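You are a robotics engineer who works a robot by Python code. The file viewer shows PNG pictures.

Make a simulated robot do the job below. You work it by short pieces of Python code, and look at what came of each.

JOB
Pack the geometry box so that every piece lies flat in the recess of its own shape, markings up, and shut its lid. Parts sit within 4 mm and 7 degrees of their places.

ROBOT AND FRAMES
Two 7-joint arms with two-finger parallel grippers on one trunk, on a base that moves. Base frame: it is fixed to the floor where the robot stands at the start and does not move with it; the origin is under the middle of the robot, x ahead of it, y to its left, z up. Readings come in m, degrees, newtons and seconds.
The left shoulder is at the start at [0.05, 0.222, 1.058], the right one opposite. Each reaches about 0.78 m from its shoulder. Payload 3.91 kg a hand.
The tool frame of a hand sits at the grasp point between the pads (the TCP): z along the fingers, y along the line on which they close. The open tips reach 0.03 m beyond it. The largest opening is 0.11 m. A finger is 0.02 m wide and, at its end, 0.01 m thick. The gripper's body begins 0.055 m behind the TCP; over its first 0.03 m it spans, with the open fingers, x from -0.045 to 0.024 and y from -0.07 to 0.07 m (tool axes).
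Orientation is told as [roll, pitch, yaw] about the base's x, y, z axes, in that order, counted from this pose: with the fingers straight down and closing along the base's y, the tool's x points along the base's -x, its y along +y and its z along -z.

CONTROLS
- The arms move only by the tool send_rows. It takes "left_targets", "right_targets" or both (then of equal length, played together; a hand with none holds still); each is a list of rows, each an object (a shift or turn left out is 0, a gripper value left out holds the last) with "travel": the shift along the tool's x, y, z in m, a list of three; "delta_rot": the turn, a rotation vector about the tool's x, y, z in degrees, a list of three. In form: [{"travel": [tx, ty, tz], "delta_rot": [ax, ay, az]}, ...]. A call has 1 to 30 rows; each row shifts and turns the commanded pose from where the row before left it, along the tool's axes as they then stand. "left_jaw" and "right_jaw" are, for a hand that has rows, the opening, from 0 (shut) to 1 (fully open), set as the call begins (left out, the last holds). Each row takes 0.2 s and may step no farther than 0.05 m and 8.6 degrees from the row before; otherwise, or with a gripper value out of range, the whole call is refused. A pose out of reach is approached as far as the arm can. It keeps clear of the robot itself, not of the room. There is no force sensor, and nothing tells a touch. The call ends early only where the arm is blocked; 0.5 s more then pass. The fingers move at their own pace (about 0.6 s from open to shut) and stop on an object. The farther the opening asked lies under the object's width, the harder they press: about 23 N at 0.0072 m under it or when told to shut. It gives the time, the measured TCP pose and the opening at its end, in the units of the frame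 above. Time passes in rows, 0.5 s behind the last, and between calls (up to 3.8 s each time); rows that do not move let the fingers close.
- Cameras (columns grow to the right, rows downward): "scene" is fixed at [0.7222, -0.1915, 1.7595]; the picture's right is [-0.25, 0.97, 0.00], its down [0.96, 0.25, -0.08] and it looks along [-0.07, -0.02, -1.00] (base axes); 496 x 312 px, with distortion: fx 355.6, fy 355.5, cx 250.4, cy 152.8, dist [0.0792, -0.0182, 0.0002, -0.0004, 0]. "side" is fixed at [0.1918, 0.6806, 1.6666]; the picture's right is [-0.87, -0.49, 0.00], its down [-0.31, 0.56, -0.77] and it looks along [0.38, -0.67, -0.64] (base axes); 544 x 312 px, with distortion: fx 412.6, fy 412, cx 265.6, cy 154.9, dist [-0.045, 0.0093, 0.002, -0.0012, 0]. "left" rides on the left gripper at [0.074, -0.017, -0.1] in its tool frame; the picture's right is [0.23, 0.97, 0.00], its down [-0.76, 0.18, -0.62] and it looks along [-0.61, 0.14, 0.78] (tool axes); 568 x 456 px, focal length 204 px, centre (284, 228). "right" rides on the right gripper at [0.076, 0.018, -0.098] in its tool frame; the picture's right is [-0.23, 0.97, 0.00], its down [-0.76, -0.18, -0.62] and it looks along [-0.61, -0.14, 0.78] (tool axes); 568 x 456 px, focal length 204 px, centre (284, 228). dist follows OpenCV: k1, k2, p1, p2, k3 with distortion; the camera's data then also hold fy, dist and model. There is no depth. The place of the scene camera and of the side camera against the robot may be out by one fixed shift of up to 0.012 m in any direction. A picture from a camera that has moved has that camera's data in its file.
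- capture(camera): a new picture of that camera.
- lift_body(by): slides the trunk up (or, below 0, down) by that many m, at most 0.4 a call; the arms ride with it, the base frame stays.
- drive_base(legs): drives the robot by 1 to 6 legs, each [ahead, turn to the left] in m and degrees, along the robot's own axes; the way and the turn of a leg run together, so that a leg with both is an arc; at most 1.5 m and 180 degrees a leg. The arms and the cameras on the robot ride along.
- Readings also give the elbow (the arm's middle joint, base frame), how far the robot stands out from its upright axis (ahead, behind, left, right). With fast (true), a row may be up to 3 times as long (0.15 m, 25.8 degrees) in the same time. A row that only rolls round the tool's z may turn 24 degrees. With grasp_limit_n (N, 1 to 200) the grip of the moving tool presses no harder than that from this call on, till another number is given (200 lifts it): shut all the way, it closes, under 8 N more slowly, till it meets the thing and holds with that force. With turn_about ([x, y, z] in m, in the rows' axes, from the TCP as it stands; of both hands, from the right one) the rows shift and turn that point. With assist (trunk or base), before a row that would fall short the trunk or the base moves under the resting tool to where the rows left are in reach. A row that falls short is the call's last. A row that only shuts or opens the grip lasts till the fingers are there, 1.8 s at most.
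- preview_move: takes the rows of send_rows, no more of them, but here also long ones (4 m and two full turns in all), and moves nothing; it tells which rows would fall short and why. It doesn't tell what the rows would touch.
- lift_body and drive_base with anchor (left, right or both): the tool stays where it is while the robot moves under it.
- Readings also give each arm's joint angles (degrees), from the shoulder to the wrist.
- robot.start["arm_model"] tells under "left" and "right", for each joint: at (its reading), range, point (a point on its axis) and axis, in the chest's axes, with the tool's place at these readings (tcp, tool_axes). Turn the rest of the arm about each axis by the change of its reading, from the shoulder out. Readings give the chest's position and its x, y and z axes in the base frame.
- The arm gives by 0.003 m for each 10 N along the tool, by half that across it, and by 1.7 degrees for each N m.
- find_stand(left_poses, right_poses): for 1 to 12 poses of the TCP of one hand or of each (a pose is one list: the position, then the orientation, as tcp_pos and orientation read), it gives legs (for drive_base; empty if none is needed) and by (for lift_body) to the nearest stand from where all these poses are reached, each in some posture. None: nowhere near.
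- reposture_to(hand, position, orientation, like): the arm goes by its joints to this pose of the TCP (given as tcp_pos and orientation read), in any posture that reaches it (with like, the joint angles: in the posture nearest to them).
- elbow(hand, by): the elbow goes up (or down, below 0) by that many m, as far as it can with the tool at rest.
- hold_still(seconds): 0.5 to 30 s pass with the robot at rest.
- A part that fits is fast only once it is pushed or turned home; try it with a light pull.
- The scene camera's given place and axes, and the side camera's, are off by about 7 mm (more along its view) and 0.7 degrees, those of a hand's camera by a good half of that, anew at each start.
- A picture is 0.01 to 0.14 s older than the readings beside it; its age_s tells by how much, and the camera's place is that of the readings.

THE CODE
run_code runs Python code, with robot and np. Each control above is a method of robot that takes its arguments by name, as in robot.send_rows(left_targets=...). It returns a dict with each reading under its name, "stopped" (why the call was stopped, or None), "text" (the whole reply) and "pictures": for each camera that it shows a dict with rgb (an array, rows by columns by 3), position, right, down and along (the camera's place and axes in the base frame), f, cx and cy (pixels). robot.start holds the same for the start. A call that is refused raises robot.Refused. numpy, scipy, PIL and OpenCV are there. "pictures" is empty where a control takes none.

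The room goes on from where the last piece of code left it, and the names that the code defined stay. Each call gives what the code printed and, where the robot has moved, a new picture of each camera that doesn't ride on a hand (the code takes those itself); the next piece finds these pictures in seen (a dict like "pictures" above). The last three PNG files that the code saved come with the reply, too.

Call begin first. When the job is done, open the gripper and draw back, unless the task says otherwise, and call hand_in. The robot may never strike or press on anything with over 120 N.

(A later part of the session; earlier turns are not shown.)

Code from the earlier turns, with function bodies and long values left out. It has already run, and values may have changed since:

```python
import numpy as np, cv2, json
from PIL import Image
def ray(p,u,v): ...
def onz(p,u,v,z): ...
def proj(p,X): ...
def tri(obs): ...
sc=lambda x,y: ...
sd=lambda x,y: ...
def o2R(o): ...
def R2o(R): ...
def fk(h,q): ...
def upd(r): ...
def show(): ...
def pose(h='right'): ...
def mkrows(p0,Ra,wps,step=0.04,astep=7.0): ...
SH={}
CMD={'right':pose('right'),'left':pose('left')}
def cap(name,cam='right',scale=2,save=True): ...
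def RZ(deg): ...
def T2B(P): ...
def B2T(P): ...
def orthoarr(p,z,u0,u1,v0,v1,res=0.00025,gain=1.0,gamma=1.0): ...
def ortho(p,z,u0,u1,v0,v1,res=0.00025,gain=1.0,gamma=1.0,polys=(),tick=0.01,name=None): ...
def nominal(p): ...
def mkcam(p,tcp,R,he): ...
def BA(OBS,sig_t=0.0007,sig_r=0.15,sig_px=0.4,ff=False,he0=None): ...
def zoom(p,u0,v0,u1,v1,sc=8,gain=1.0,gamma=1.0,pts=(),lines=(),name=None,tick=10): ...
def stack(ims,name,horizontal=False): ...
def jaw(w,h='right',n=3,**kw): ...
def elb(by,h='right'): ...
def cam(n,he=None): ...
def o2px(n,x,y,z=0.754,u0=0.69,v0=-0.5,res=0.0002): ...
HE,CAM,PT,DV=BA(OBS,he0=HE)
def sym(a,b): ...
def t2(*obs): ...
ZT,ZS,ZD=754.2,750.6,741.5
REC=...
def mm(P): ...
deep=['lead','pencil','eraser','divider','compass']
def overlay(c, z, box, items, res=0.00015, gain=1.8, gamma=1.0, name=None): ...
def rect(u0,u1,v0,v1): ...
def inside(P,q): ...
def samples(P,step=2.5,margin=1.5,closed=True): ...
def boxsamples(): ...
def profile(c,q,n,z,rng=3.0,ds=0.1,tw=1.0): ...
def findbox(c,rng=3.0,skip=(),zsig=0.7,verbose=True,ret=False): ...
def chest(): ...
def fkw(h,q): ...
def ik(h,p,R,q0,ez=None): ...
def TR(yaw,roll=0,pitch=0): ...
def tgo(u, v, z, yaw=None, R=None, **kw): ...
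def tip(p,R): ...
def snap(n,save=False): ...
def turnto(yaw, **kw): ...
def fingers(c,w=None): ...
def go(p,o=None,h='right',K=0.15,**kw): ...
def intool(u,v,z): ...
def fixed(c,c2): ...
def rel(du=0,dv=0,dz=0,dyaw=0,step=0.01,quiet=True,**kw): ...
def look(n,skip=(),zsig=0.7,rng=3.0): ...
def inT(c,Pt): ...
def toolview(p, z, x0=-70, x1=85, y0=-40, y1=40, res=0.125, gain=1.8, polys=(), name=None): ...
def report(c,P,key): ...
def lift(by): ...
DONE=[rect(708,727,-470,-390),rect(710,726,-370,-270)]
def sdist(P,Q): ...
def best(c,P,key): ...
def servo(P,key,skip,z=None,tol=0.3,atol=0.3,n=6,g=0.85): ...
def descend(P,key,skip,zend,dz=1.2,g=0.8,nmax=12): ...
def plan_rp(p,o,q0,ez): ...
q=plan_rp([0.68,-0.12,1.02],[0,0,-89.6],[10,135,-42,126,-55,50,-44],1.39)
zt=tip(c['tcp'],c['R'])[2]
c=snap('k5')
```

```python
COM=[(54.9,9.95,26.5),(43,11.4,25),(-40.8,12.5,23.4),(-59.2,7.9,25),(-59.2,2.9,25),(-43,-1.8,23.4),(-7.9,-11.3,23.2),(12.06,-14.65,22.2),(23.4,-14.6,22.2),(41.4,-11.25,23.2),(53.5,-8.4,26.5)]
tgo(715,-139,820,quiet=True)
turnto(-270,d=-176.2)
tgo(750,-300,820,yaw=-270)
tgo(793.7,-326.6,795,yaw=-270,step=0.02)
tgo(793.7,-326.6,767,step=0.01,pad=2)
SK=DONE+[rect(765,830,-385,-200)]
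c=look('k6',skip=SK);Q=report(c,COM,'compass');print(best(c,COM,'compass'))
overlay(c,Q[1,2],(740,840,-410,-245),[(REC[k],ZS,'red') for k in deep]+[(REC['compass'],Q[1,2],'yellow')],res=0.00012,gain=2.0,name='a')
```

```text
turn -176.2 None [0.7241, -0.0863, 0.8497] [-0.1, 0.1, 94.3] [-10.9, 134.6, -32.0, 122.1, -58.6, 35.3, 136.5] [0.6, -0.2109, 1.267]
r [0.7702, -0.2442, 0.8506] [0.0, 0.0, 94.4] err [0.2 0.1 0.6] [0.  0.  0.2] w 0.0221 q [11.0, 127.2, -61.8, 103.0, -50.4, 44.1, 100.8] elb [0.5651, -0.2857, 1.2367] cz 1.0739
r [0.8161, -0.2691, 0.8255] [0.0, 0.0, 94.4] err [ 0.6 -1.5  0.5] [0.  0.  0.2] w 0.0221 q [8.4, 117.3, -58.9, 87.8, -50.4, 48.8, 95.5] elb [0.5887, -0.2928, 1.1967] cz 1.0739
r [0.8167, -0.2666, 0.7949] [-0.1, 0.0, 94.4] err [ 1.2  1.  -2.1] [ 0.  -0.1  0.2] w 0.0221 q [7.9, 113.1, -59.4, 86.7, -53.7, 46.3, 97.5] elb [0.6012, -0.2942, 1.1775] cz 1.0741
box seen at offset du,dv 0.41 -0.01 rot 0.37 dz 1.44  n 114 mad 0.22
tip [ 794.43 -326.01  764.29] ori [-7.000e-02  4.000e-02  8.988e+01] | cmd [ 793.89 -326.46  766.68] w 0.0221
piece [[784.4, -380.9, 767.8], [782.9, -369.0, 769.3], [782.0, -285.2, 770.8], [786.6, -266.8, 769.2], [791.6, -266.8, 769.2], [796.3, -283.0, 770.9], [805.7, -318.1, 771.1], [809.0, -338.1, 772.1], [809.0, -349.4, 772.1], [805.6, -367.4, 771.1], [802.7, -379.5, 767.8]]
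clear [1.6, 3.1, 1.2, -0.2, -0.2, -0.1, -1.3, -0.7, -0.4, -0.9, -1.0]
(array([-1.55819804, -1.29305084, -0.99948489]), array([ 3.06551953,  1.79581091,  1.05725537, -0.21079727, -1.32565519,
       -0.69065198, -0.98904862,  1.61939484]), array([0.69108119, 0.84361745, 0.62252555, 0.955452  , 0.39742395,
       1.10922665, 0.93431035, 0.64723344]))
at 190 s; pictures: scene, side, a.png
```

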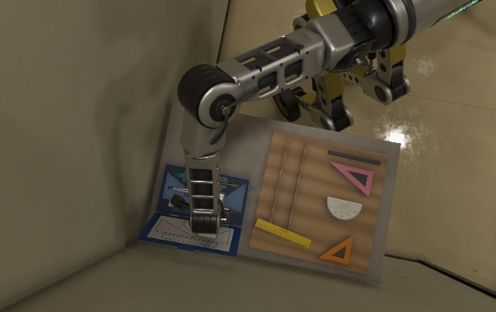

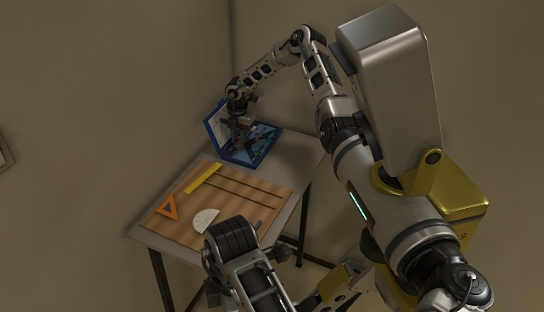

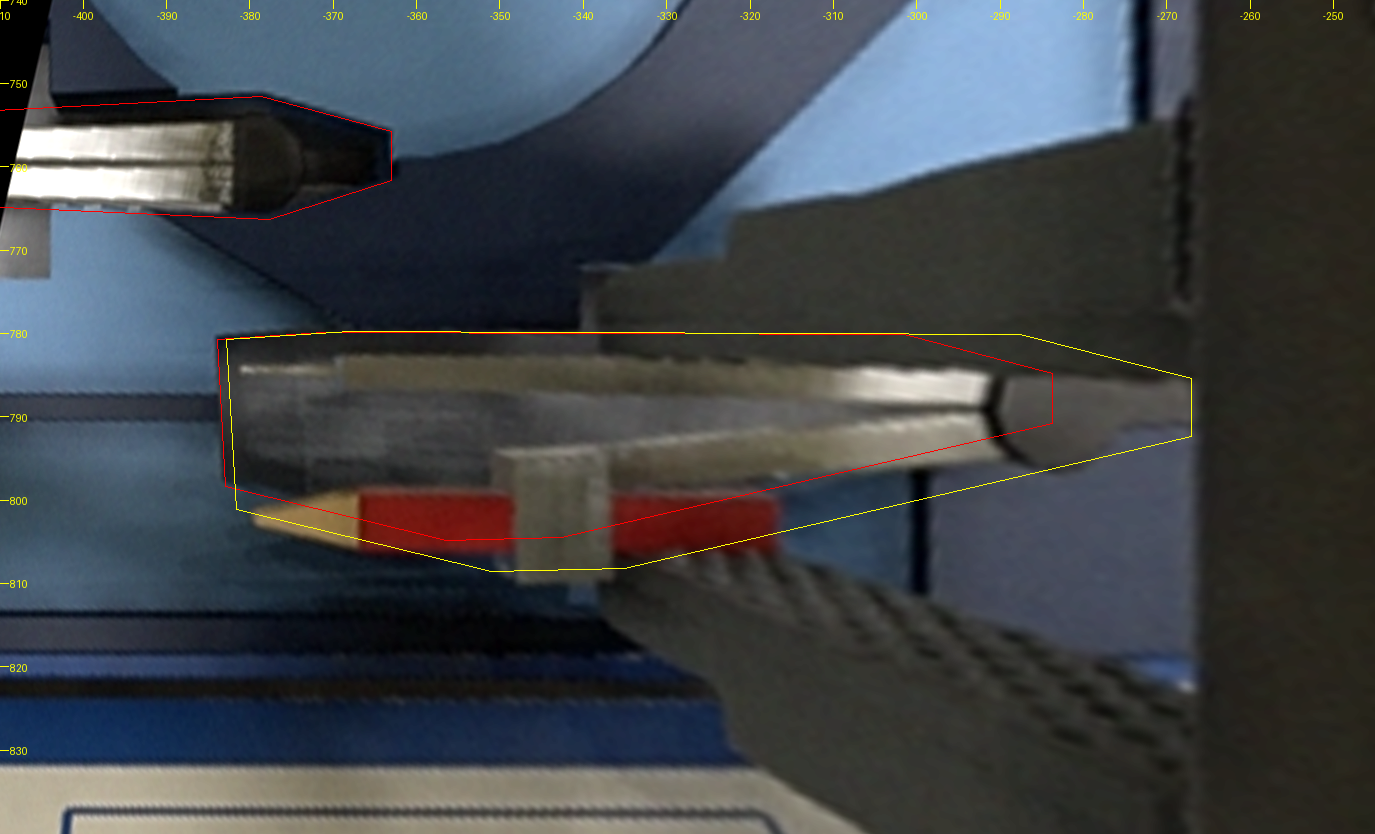

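```python
stack([overlay(cam(n),ZS,(768,822,-395,-255),[(REC['compass'],ZS,'red')],res=0.0001,gain=2.2,gamma=0.9) for n in('b3','b5')],'a')
stack([overlay(cam(n),ZT,(768,822,-395,-255),[(REC['compass'],ZT,'red')],res=0.0001,gain=3,gamma=0.9) for n in('b3','b5')],'b')
```

```text
at 190 s; pictures: a.png, b.png
```

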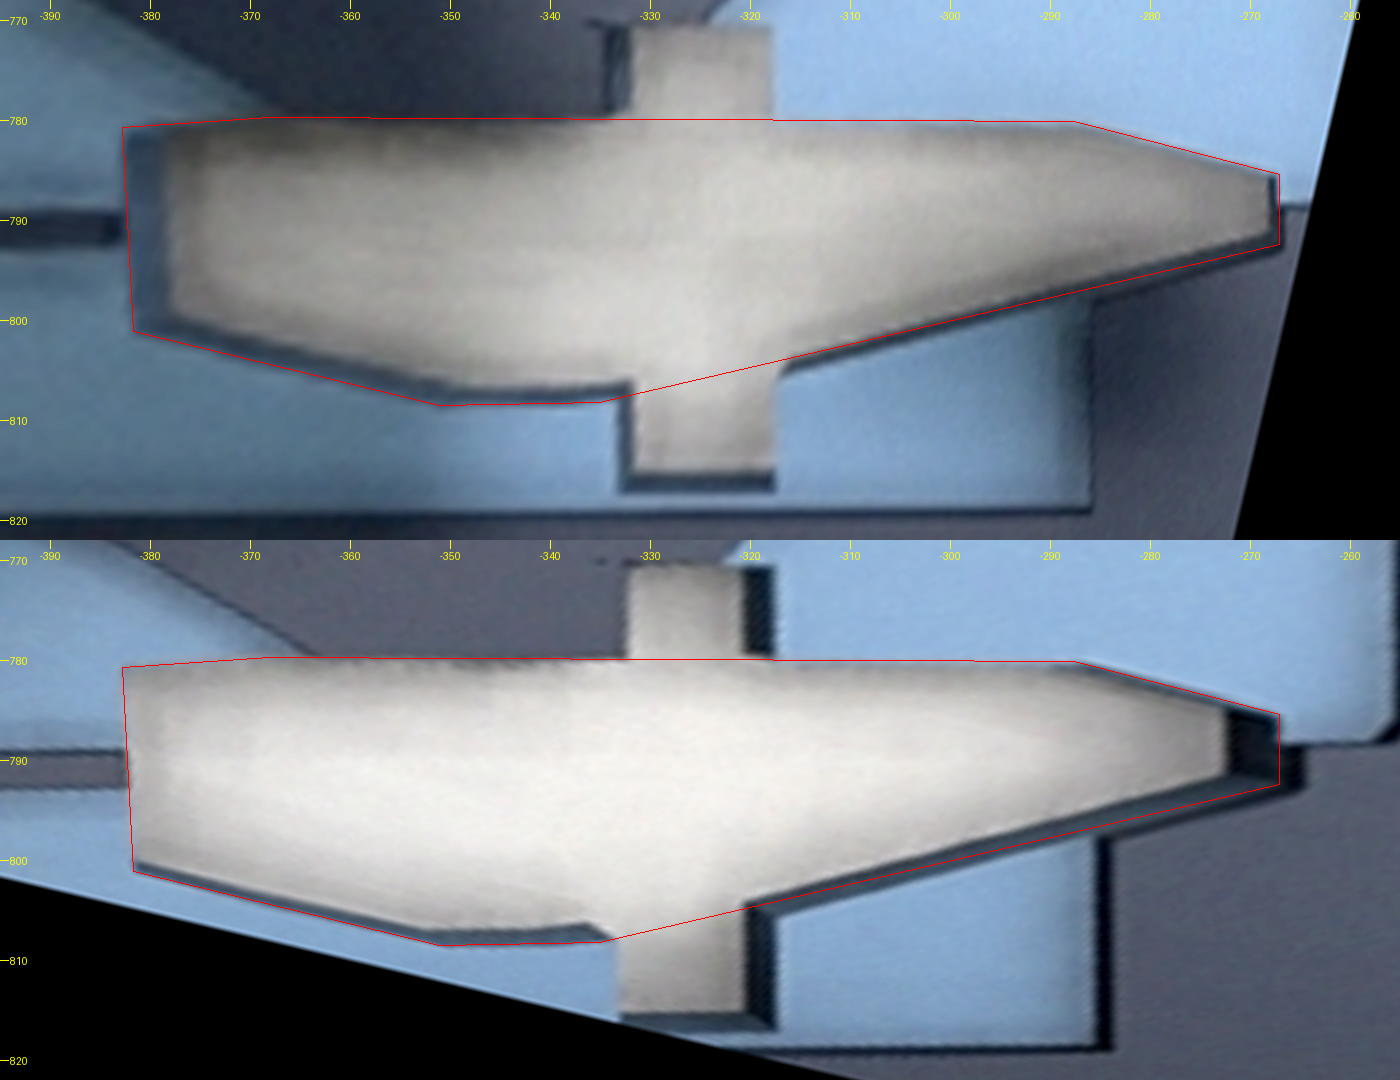

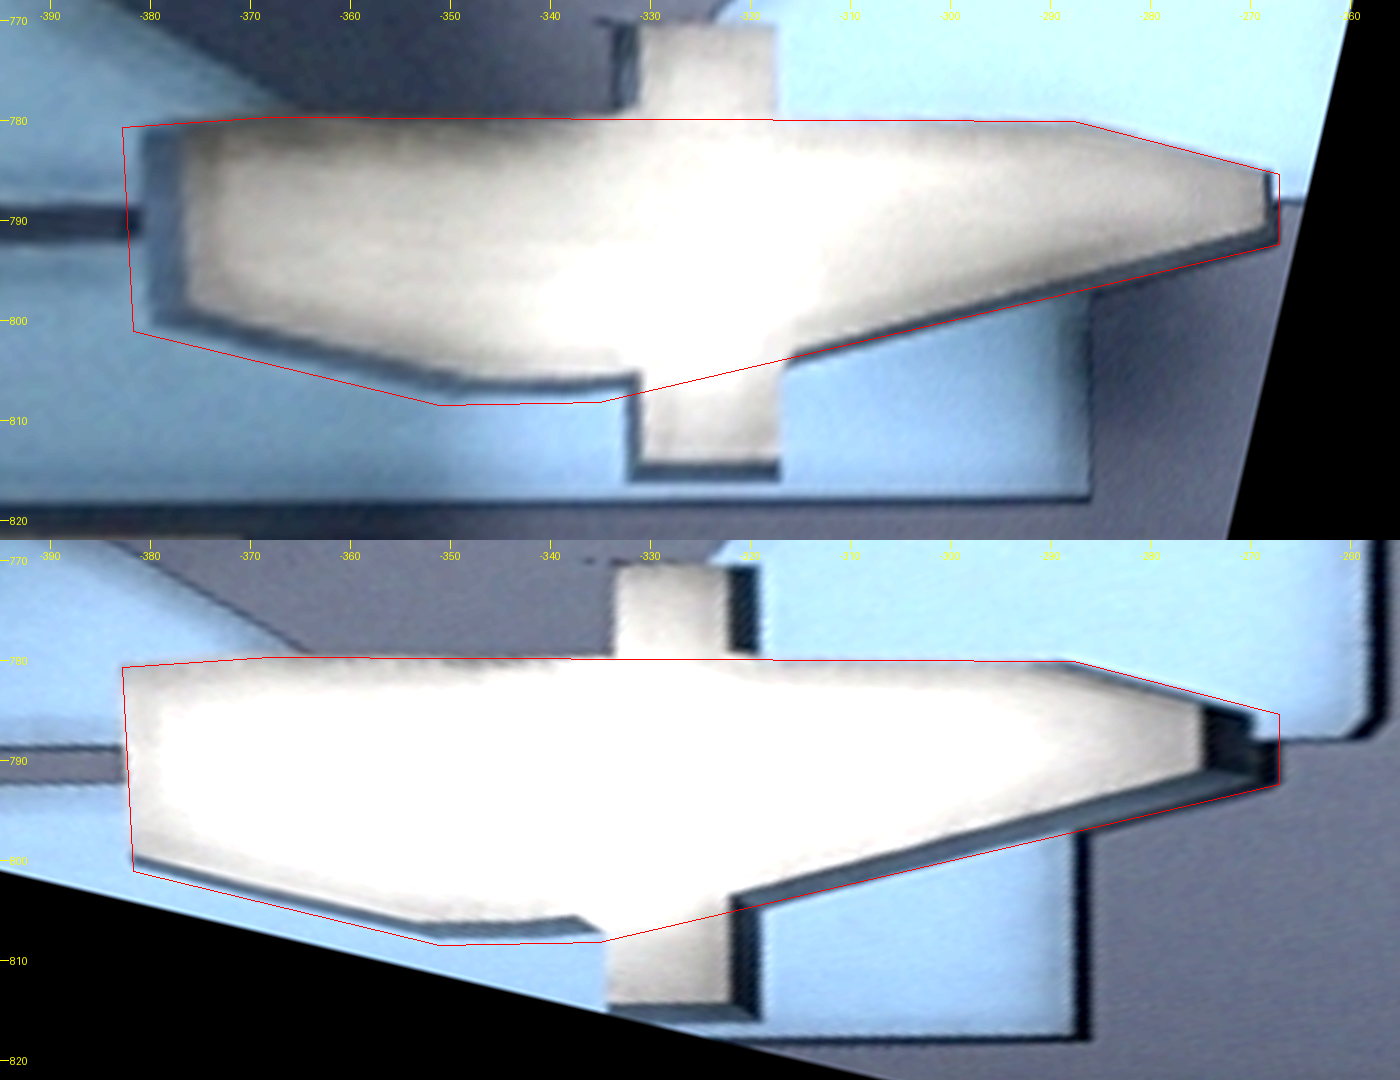

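```python
REC['compass']=[(780.8,-382.7),(779.8,-368),(780.2,-287.5),(785.5,-267),(792.5,-267),(805.6,-318),(808.2,-333),(808.6,-351),(801.2,-381.6)]
BS=boxsamples()
c=servo(COM,'compass',SK,z=759,n=4,tol=0.35,atol=0.35,g=0.7)
Q=report(c,COM,'compass')
overlay(c,Q[1,2],(740,840,-410,-245),[(REC[k],ZS,'red') for k in deep]+[(REC['compass'],Q[1,2],'yellow')],res=0.00012,gain=2.0,name='a')
```

```text
box seen at offset du,dv 0.38 -0.02 rot 0.38 dz 1.41  n 106 mad 0.21
tip [ 794.47 -326.01  764.31] ori [-7.000e-02  4.000e-02  8.987e+01] | cmd [ 793.89 -326.46  766.68] w 0.0221
   need [-1.41 -1.19 -1.05] dz -5.3 clear [ 3.1  1.8  1.1 -0.2 -0.1 -0.2 -0.8 -1.   1.6] best 0.76
box seen at offset du,dv 0.04 0.16 rot 0.41 dz 1.69  n 110 mad 0.27
tip [ 792.9  -326.31  758.9 ] ori [4.000e-02 2.000e-02 8.894e+01] | cmd [ 792.9  -327.3   761.37] w 0.0221
   need [ 0.14 -0.88 -0.11] dz 0.1 clear [ 0.8  0.9  0.4 -0.   1.2  1.3  1.   1.1  1.6] best 0.76
box seen at offset du,dv 0.15 0.39 rot 0.41 dz 1.56  n 111 mad 0.20
tip [ 793.15 -327.37  759.94] ori [-2.000e-02  1.000e-02  8.883e+01] | cmd [ 793.   -327.92  761.37] w 0.0221
   need [-0.1   0.18 -0.01] dz -0.9 clear [0.9 1.1 0.9 1.  1.1 1.3 0.8 0.7 0.6] best 0.76
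box seen at offset du,dv -0.77 -0.05 rot 0.31 dz 1.67  n 111 mad 0.21
tip [ 793.15 -327.25  758.68] ori [-2.000e-02  3.000e-02  8.897e+01] | cmd [ 792.93 -327.79  760.43] w 0.0221
   need [-0.1   0.06 -0.15] dz 0.3 clear [1.  1.2 0.8 0.9 1.2 1.3 0.8 0.6 0.7] best 0.76
piece [[782.2, -382.0, 762.2], [781.0, -370.0, 763.7], [781.4, -286.2, 765.3], [786.3, -267.9, 763.6], [791.3, -268.0, 763.6], [795.7, -284.3, 765.3], [804.6, -319.5, 765.5], [807.6, -339.6, 766.5], [807.3, -350.9, 766.5], [803.6, -368.8, 765.5], [800.6, -380.9, 762.2]]
clear [0.7, 1.0, 0.8, 0.9, 1.0, 1.2, 1.3, 0.8, 1.3, 0.6, 0.7]
at 192 s; pictures: scene, side, a.png
```

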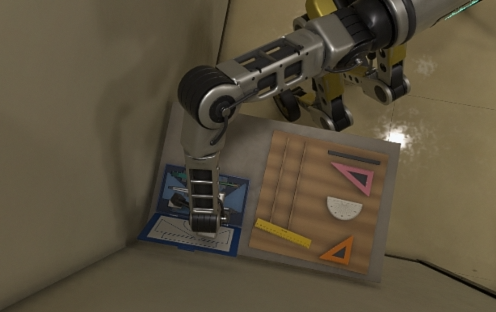

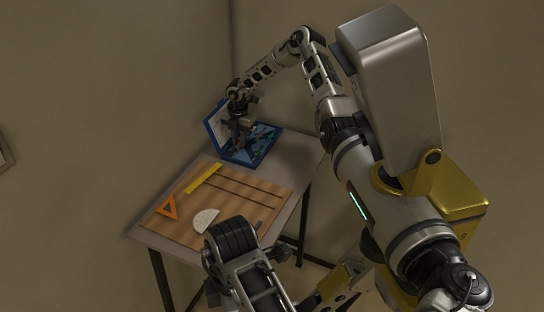

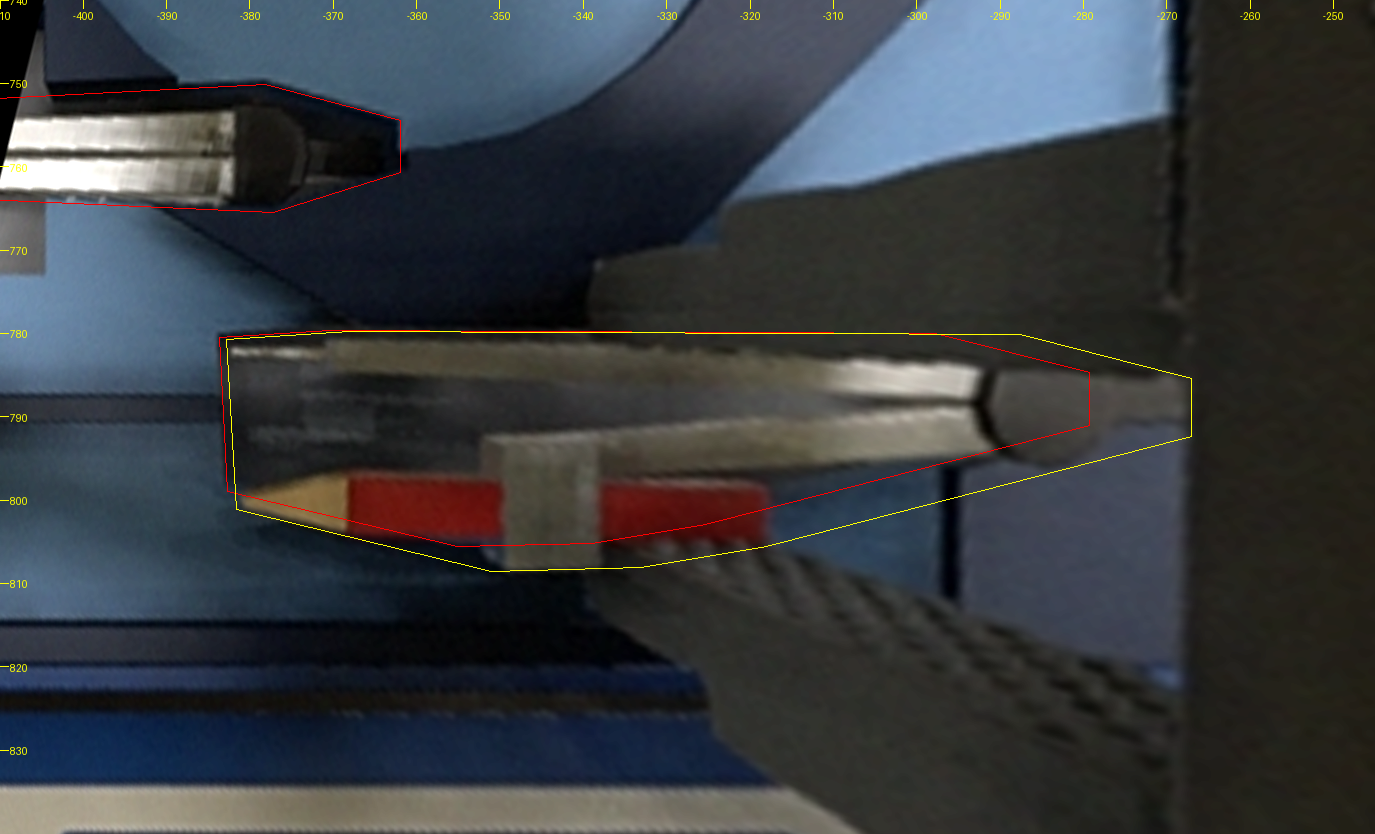

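```python
rel(0,0,-2,0,pad=1)
c=servo(COM,'compass',SK,z=755,n=5,tol=0.3,atol=0.3,g=0.6)
```

```text
box seen at offset du,dv -0.13 0.23 rot 0.44 dz 1.20  n 81 mad 0.14
tip [ 793.29 -328.27  757.25] ori [0.000e+00 1.000e-02 8.884e+01] | cmd [ 792.93 -327.79  758.43] w 0.0221
   need [-0.25  1.08 -0.01] dz -2.2 clear [ 1.   1.2  1.3  1.9  1.2  1.3  0.7  0.3 -0.3] best 0.76
box seen at offset du,dv 0.15 0.83 rot 0.50 dz 1.34  n 80 mad 0.17
tip [ 793.2  -327.38  755.54] ori [-3.00e-02  6.00e-02  8.88e+01] | cmd [ 792.78 -327.14  756.19] w 0.0221
   need [-0.16  0.19  0.03] dz -0.5 clear [1.  1.1 1.  1.  1.  1.2 0.8 0.6 0.6] best 0.76
at 194 s; pictures: scene, side
```

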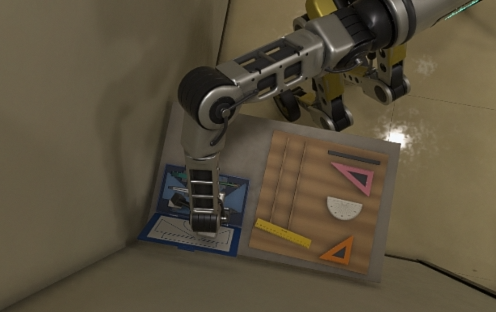

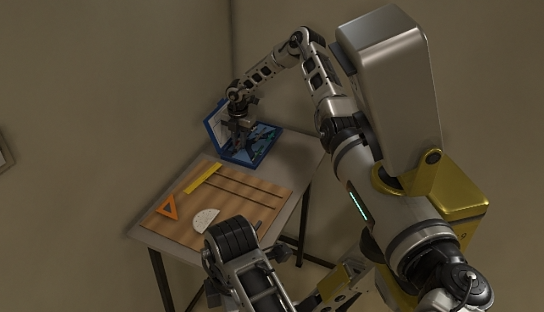

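```python
print(jaw(0.028,n=4))
rel(dz=22)
rel(du=-5,dv=15,dz=18,jaw=0.07/0.11,step=0.02,pad=3)
DONE.append(rect(778,810,-384,-265))
c=look('k7',skip=DONE)
overlay(c,747,(740,840,-410,-245),[(REC['compass'],747,'yellow')],res=0.00012,gain=2.0,name='a')
```

```text
0.028
box seen at offset du,dv 0.32 -0.63 rot 0.17 dz 1.42  n 86 mad 0.17
tip [ 787.83 -311.29  795.02] ori [-6.00e-02  1.80e-01  8.92e+01] | cmd [ 787.78 -312.14  796.19] w 0.0702
at 197 s; pictures: scene, side, a.png
```

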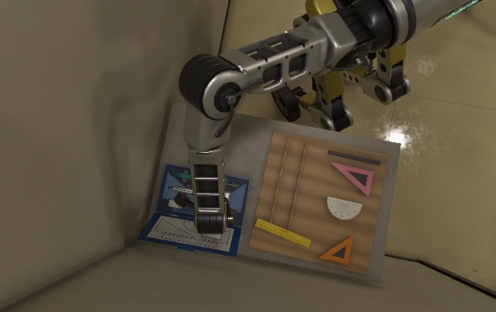

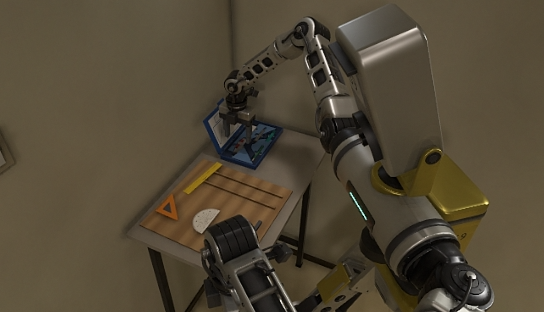

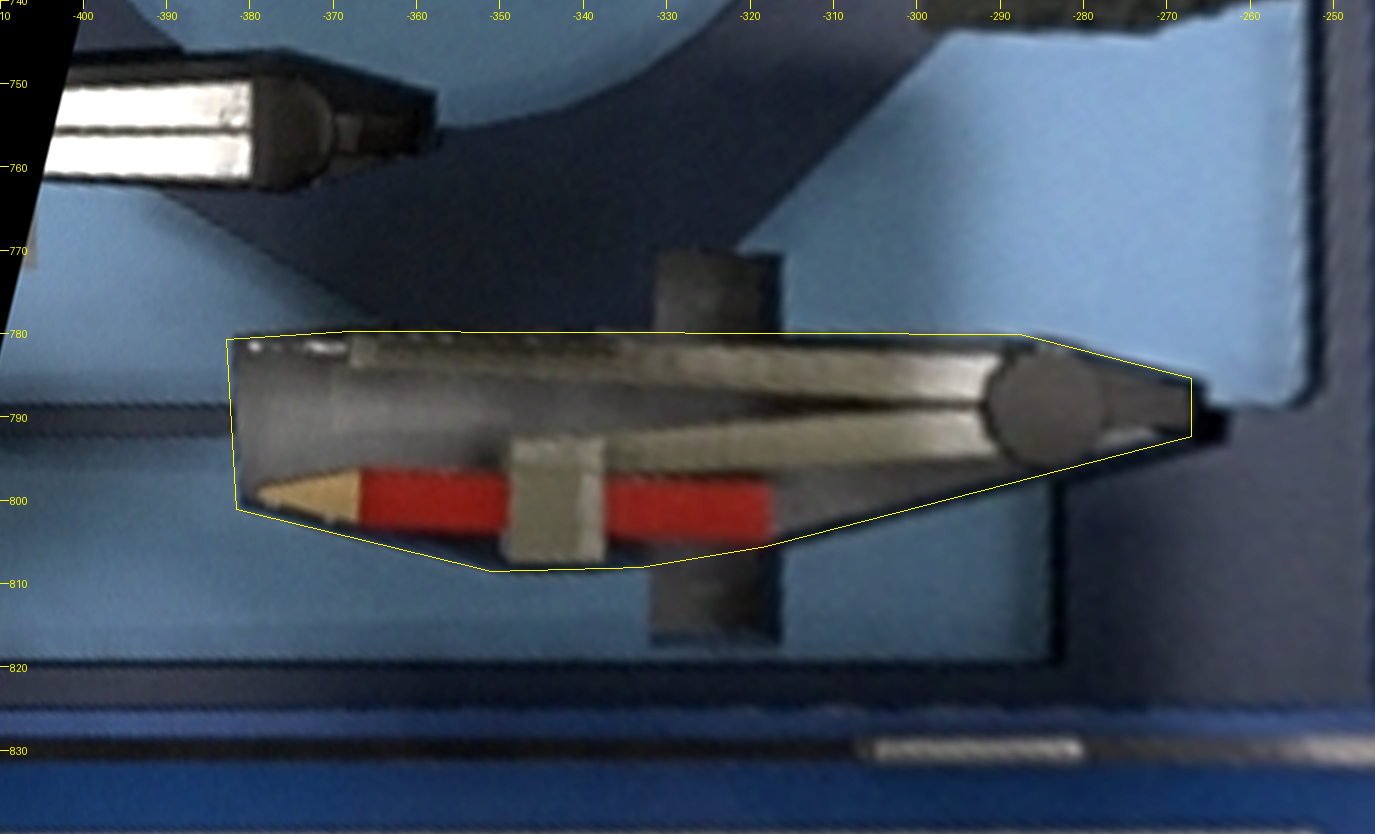

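```python
tgo(720,-300,815,quiet=True,jaw=1)
turnto(-90,d=181)
tgo(765,-260,800,yaw=-90,pad=2)
c=look('k8',skip=DONE)
tgo(765,-345,800,yaw=-90,pad=2)
c=look('k9',skip=DONE)
stack([overlay(cam(n),747,(700,815,-480,-255),[(REC[k],747,'yellow') for k in deep],res=0.00016,gain=2.0) for n in('k8','k9')],'a')
```

```text
turn 181 None [0.741, -0.2472, 0.8447] [0.1, 0.1, -85.4] [43.1, 124.2, -76.7, 109.8, -73.5, 57.0, -66.2] [0.5165, -0.3464, 1.1861]
r [0.7813, -0.2025, 0.8285] [0.2, -0.1, -85.6] err [-0.7  0.8 -1.5] [-0.1 -0.2  0.2] w 0.1102 q [39.4, 113.2, -68.5, 103.3, -77.1, 60.9, -59.3] elb [0.5631, -0.3307, 1.1533] cz 1.0726
box seen at offset du,dv 1.35 -0.81 rot 0.11 dz -0.00  n 21 mad 0.11
tip [ 763.58 -258.89  798.8 ] ori [  0.14  -0.1  -89.92] | cmd [ 764.91 -259.88  799.77] w 0.1102
r [0.7875, -0.2888, 0.8301] [0.2, 0.0, -85.6] err [-0.7 -0.8  0.1] [ 0.  -0.2  0.2] w 0.1102 q [42.1, 117.5, -78.2, 93.2, -68.4, 58.1, -78.0] elb [0.54, -0.3392, 1.1642] cz 1.0726
box seen at offset du,dv 1.20 -0.06 rot 0.13 dz 2.12  n 126 mad 0.14
tip [ 763.46 -344.85  797.64] ori [ 1.60e-01  1.00e-02 -8.99e+01] | cmd [ 764.89 -345.1   800.01] w 0.1102
at 203 s; pictures: scene, side, a.png
```

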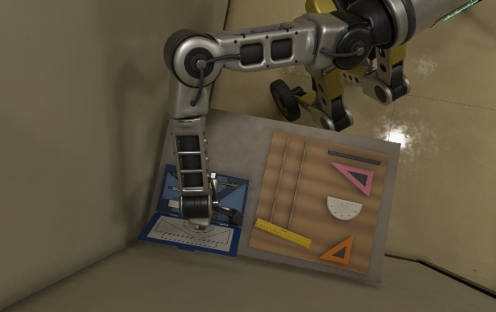

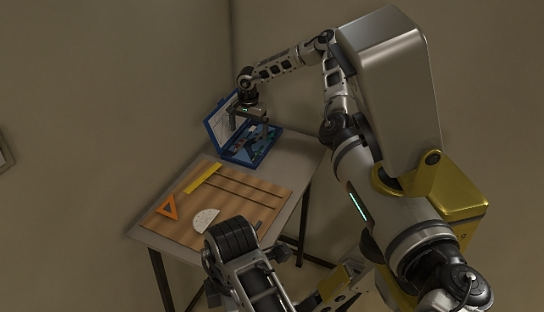

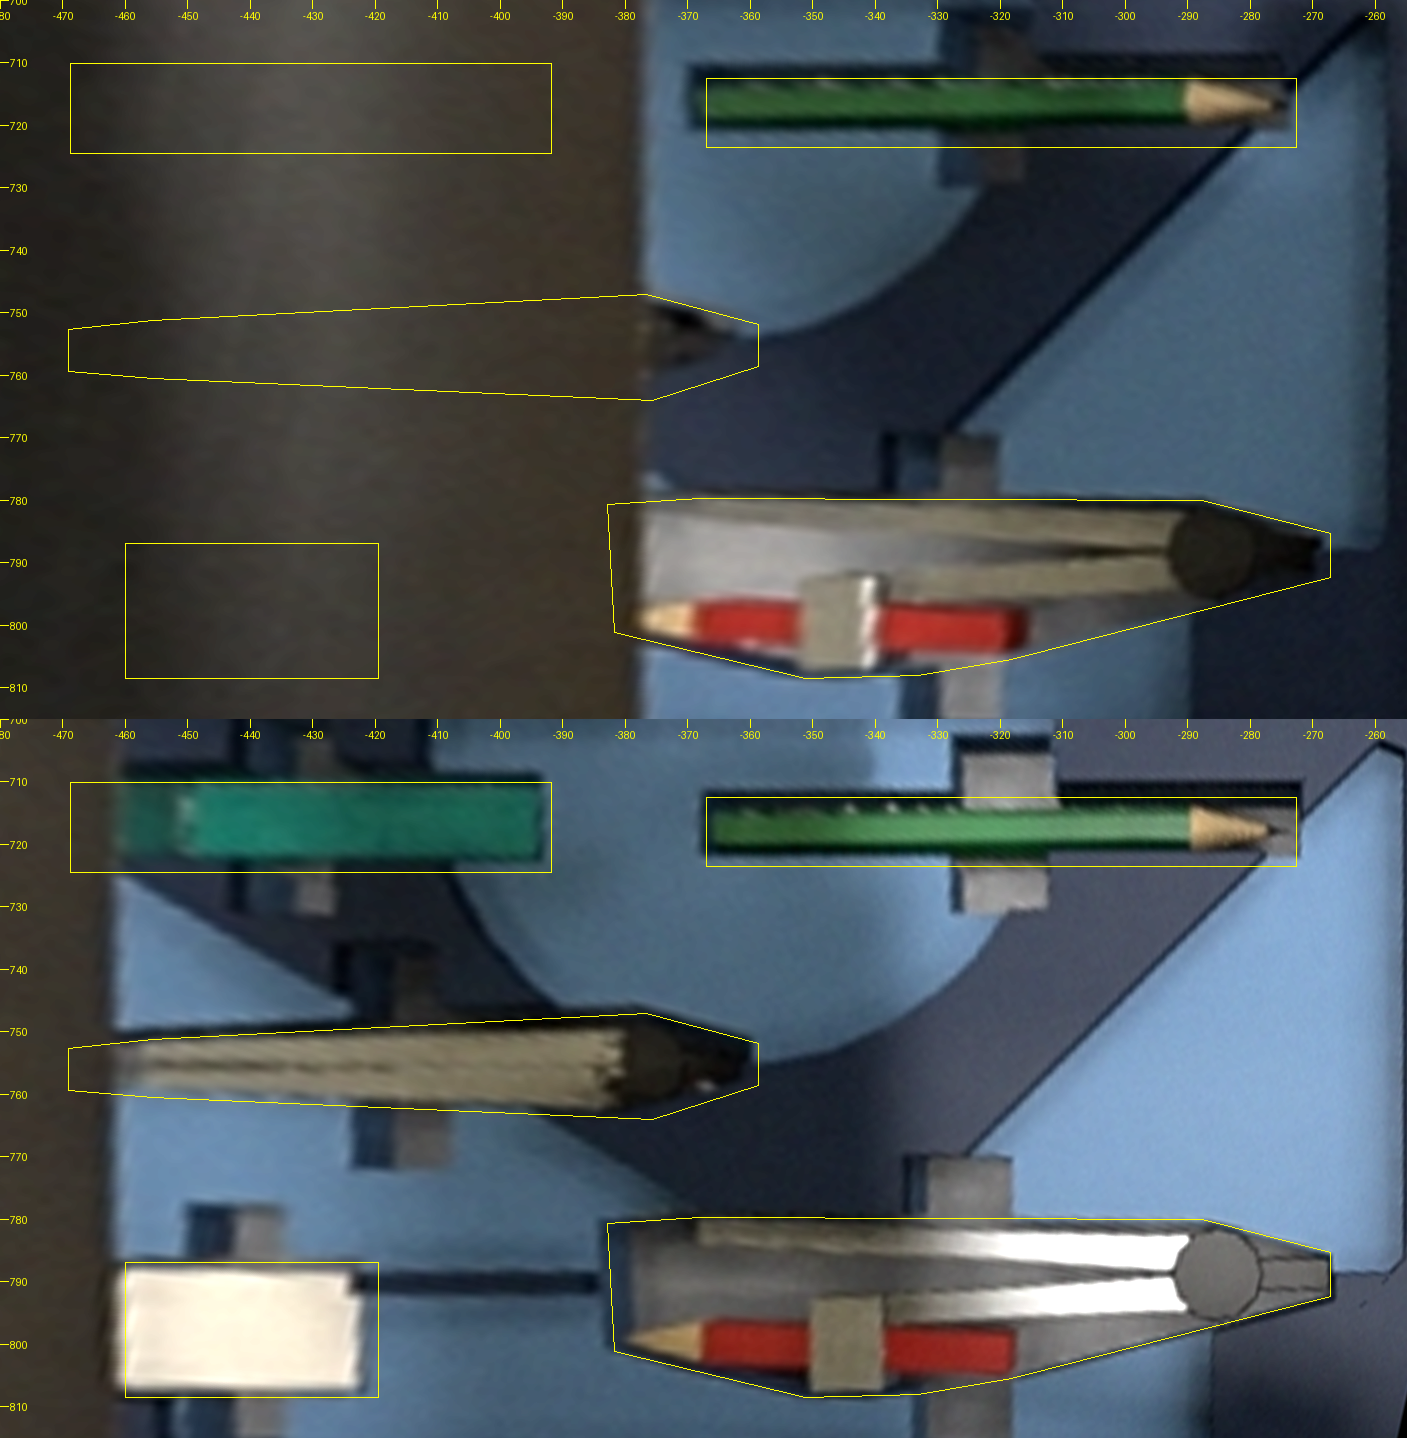

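```python
A_,B_,C_,D_=[B2T(PT[k])*1000 for k in('rA','rB','rC','rD')]
ax=((A_+B_)-(C_+D_));ax/=np.linalg.norm(ax);cen=(A_+B_+C_+D_)/4
yv=np.cross([0,0,-1],ax);yv/=np.linalg.norm(yv);zv=np.cross(ax,yv)
RR=RZ(4.2)@np.stack([ax,yv,zv],1);print(cen,ax,yv,zv,R2o(RR))
gp=cen-7.5*ax
tgo(760,-220,820,quiet=True,jaw=0.045/0.11)
tgo(*(gp-zv*45),R=RR)
c=snap('r0')
tgo(*(gp-zv*15),R=RR,step=0.015,pad=2)
c=snap('r1');print(tip(c['tcp'],c['R']),gp-zv*15,c['w'])
stack([toolview(SH[n],z,x0=-90,x1=100,y0=-30,y1=30,res=0.135,gain=1.6,polys=[(rect(-72.5,87.5,-12,12),'red')]) for n,z in(('r0',75),('r1',45))],'a')
```

```text
[ 821.15264856 -132.65994451  751.38276297] [ 0.20055077  0.97762763 -0.06343193] [ 0.97960038 -0.20095546  0.        ] [-0.01274699 -0.06213795 -0.99798617] [  0.          -3.63682376 -97.39283707]
r [0.8304, -0.0741, 0.8252] [-0.1, -3.5, -97.7] err [ 2.1  0.8 -1.5] [ 0.1  0.1 -0.3] w 0.0466 q [38.5, 84.4, -45.2, 93.6, -96.5, 86.9, -30.0] elb [0.6406, -0.2761, 1.0482] cz 1.0739
r [0.8283, -0.0772, 0.7971] [0.1, -3.5, -97.6] err [ 0.2 -0.4  0.3] [ 0.1 -0.1 -0.2] w 0.0448 q [35.6, 83.7, -47.1, 92.6, -97.6, 81.9, -30.2] elb [0.6381, -0.2758, 1.0426] cz 1.0739
[ 819.78774511 -139.26602186  767.36883974] [ 819.83972272 -139.06008253  766.82829499] 0.0448
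at 206 s; pictures: scene, side, a.png
```

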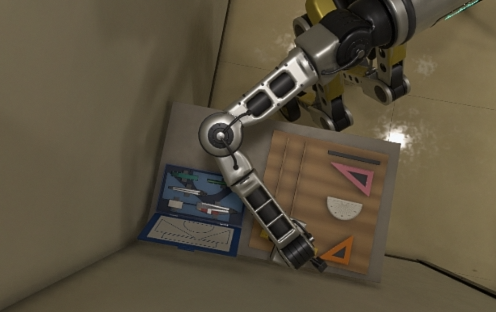

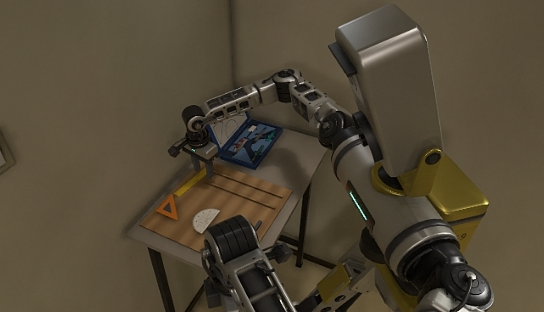

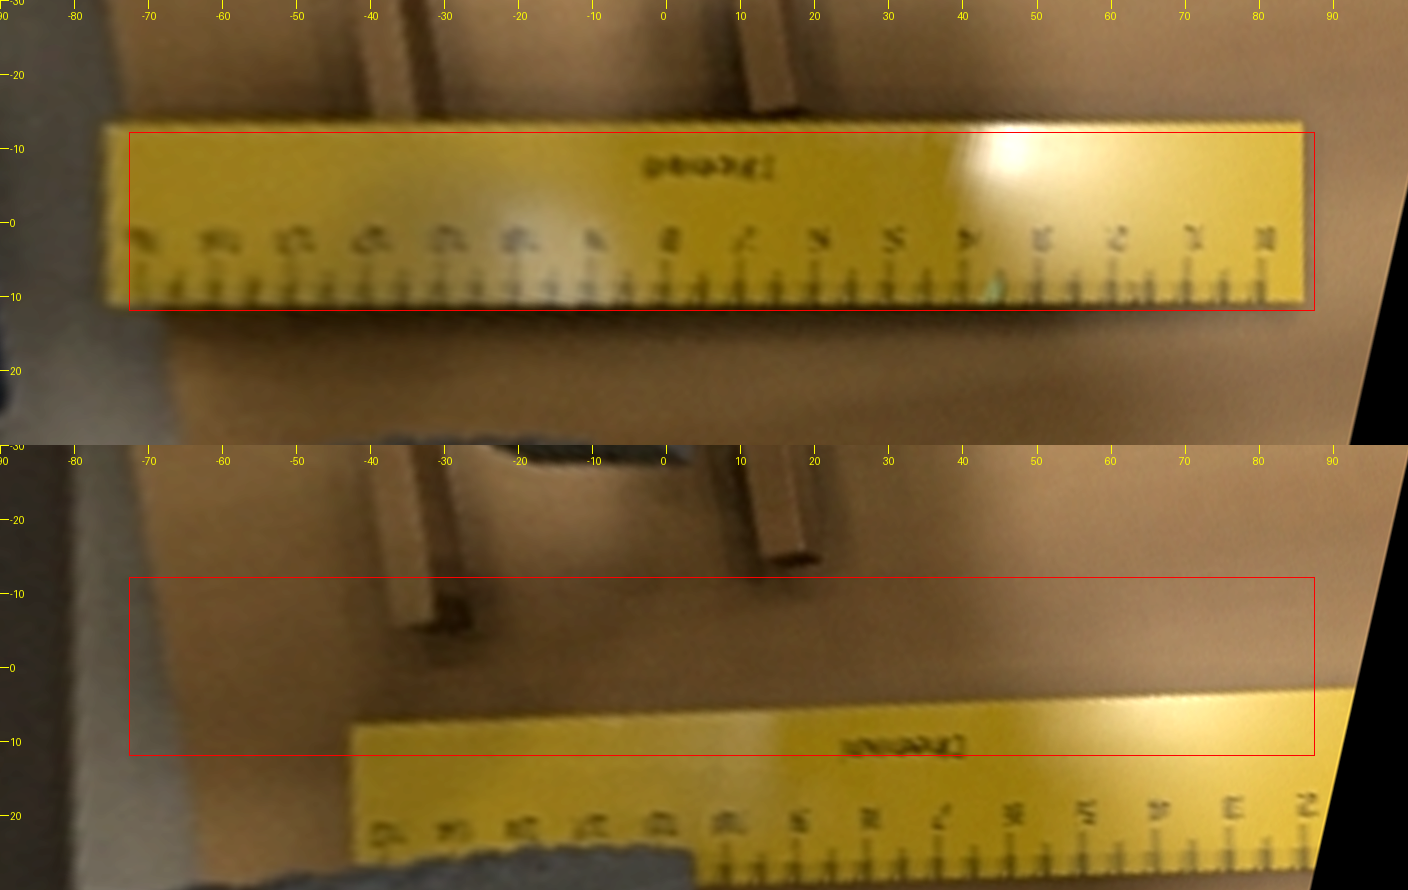

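```python
tgo(815,-135,810,yaw=-100,jaw=0.08/0.11,step=0.02,pad=2)
c=snap('r2',save=True)
overlay(c,746.5,(740,900,-230,10),[],res=0.00018,gain=1.6,name='a')
Image.fromarray(robot.capture(camera='scene')['pictures']['scene']['rgb']).crop((130,90,410,300)).resize((1400,1050),Image.BICUBIC).save('b.png')
```

```text
r [0.8225, -0.0732, 0.8396] [0.1, 0.0, -95.9] err [-0.2  1.7 -0.4] [-0.  -0.1 -0.1] w 0.08 q [37.1, 89.1, -44.6, 97.0, -91.8, 82.5, -31.9] elb [0.6307, -0.2862, 1.0662] cz 1.0738
at 208 s; pictures: scene, side, r2.png, a.png, b.png
```

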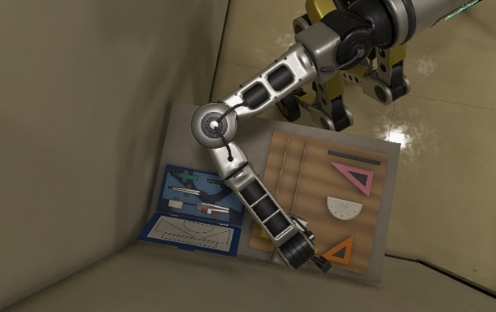

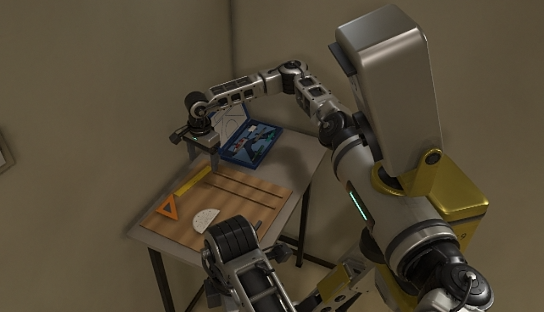

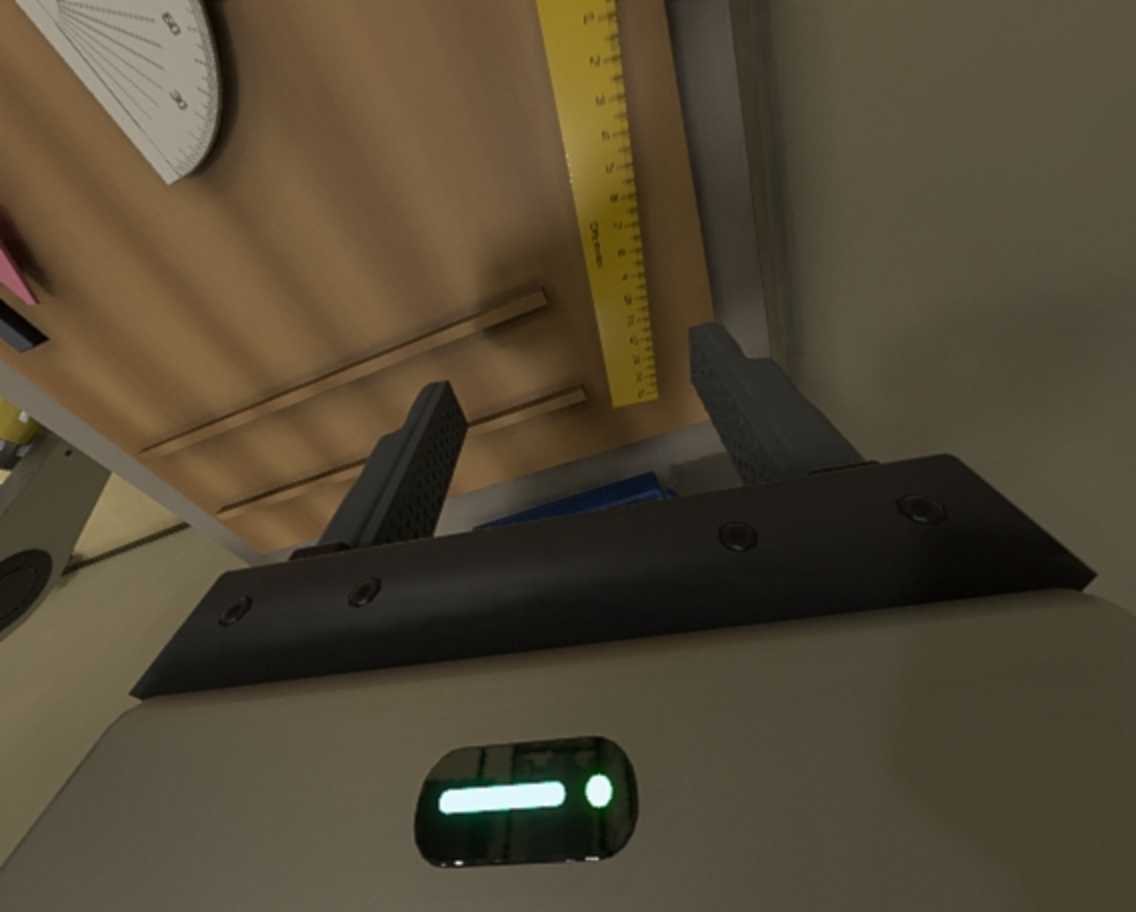

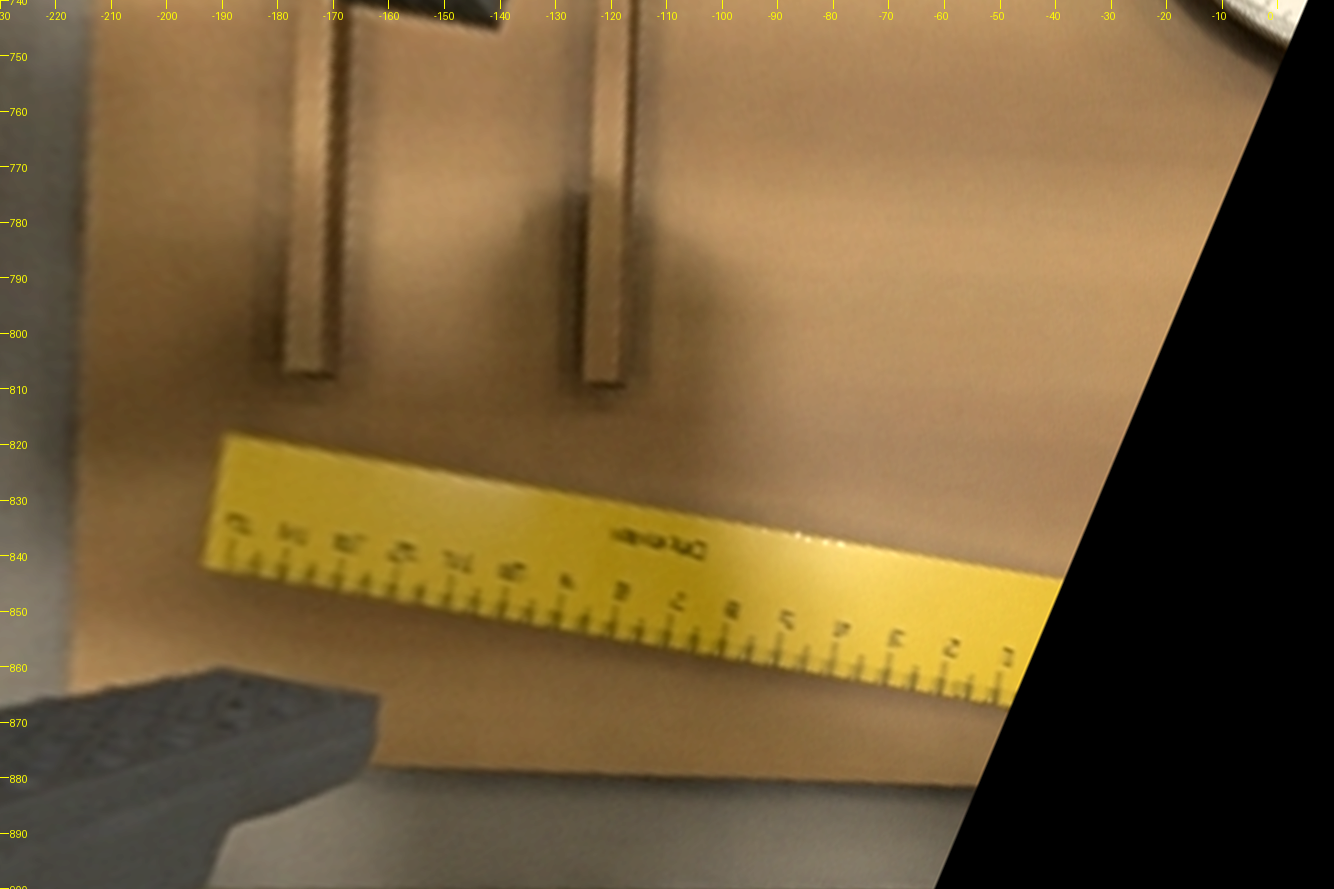

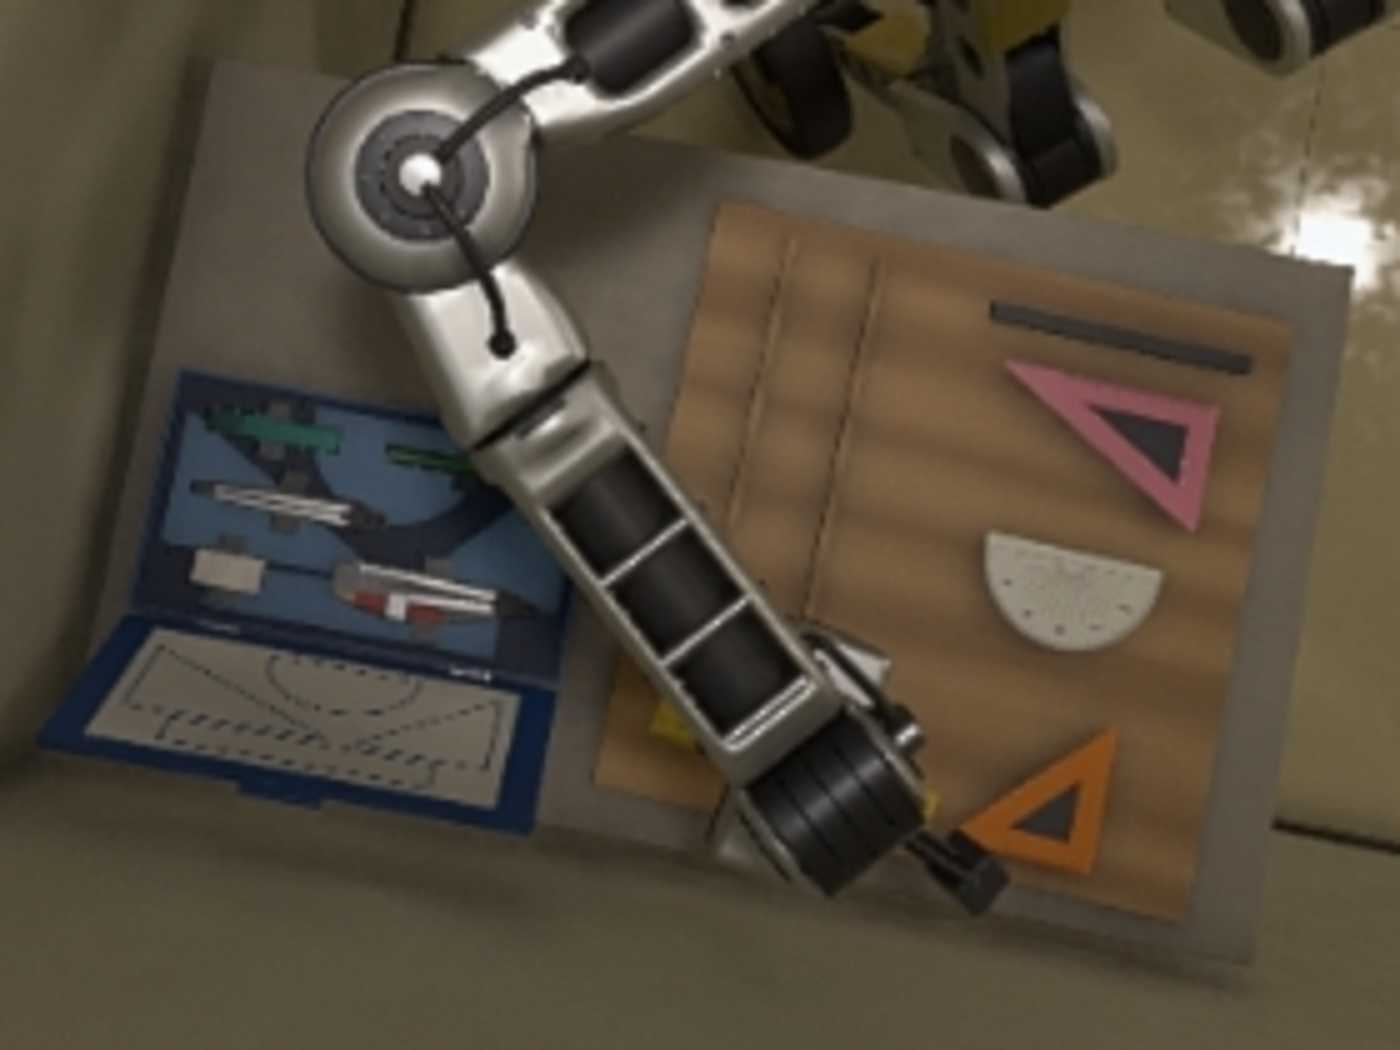

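```python
a=np.radians(9.8);ax=np.array([np.sin(a),np.cos(a)]);rc=np.array([830.1,-191.3])+80.5*ax;gp=rc-3*ax;print(rc,gp)
tgo(*gp,780,yaw=-99.8,jaw=0.034/0.11,step=0.015)
tgo(*gp,756,step=0.01,pad=3)
c=snap('r3');print(tip(c['tcp'],c['R']),c['w'],R2o(c['R']))
zt=tip(c['tcp'],c['R'])[2]
toolview(c,30+zt-746.4,x0=-90,x1=100,y0=-30,y1=30,res=0.135,gain=1.6,polys=[(rect(-77.5,83.5,-12,12),'red')],name='a')
```

```text
[ 843.80186468 -111.97466417] [ 843.29123619 -114.93088787]
r [0.8497, -0.0525, 0.8106] [-0.2, 0.0, -95.4] err [0.3 0.4 0.6] [0.  0.2 0.2] w 0.0498 q [39.3, 78.8, -44.3, 87.5, -98.3, 85.4, -34.7] elb [0.6493, -0.2591, 1.0268] cz 1.0739
r [0.8485, -0.0526, 0.7871] [0.0, 0.1, -95.3] err [-0.9  0.3  1.1] [ 0.1 -0.   0.3] w 0.0339 q [37.1, 77.7, -45.4, 86.4, -99.3, 81.8, -34.9] elb [0.6491, -0.2582, 1.0233] cz 1.0739
[ 842.76987432 -114.29482373  756.92500982] 0.0339 [ 2.36311892e-02  8.89002547e-02 -9.53327793e+01]
at 210 s; pictures: scene, side, a.png
```

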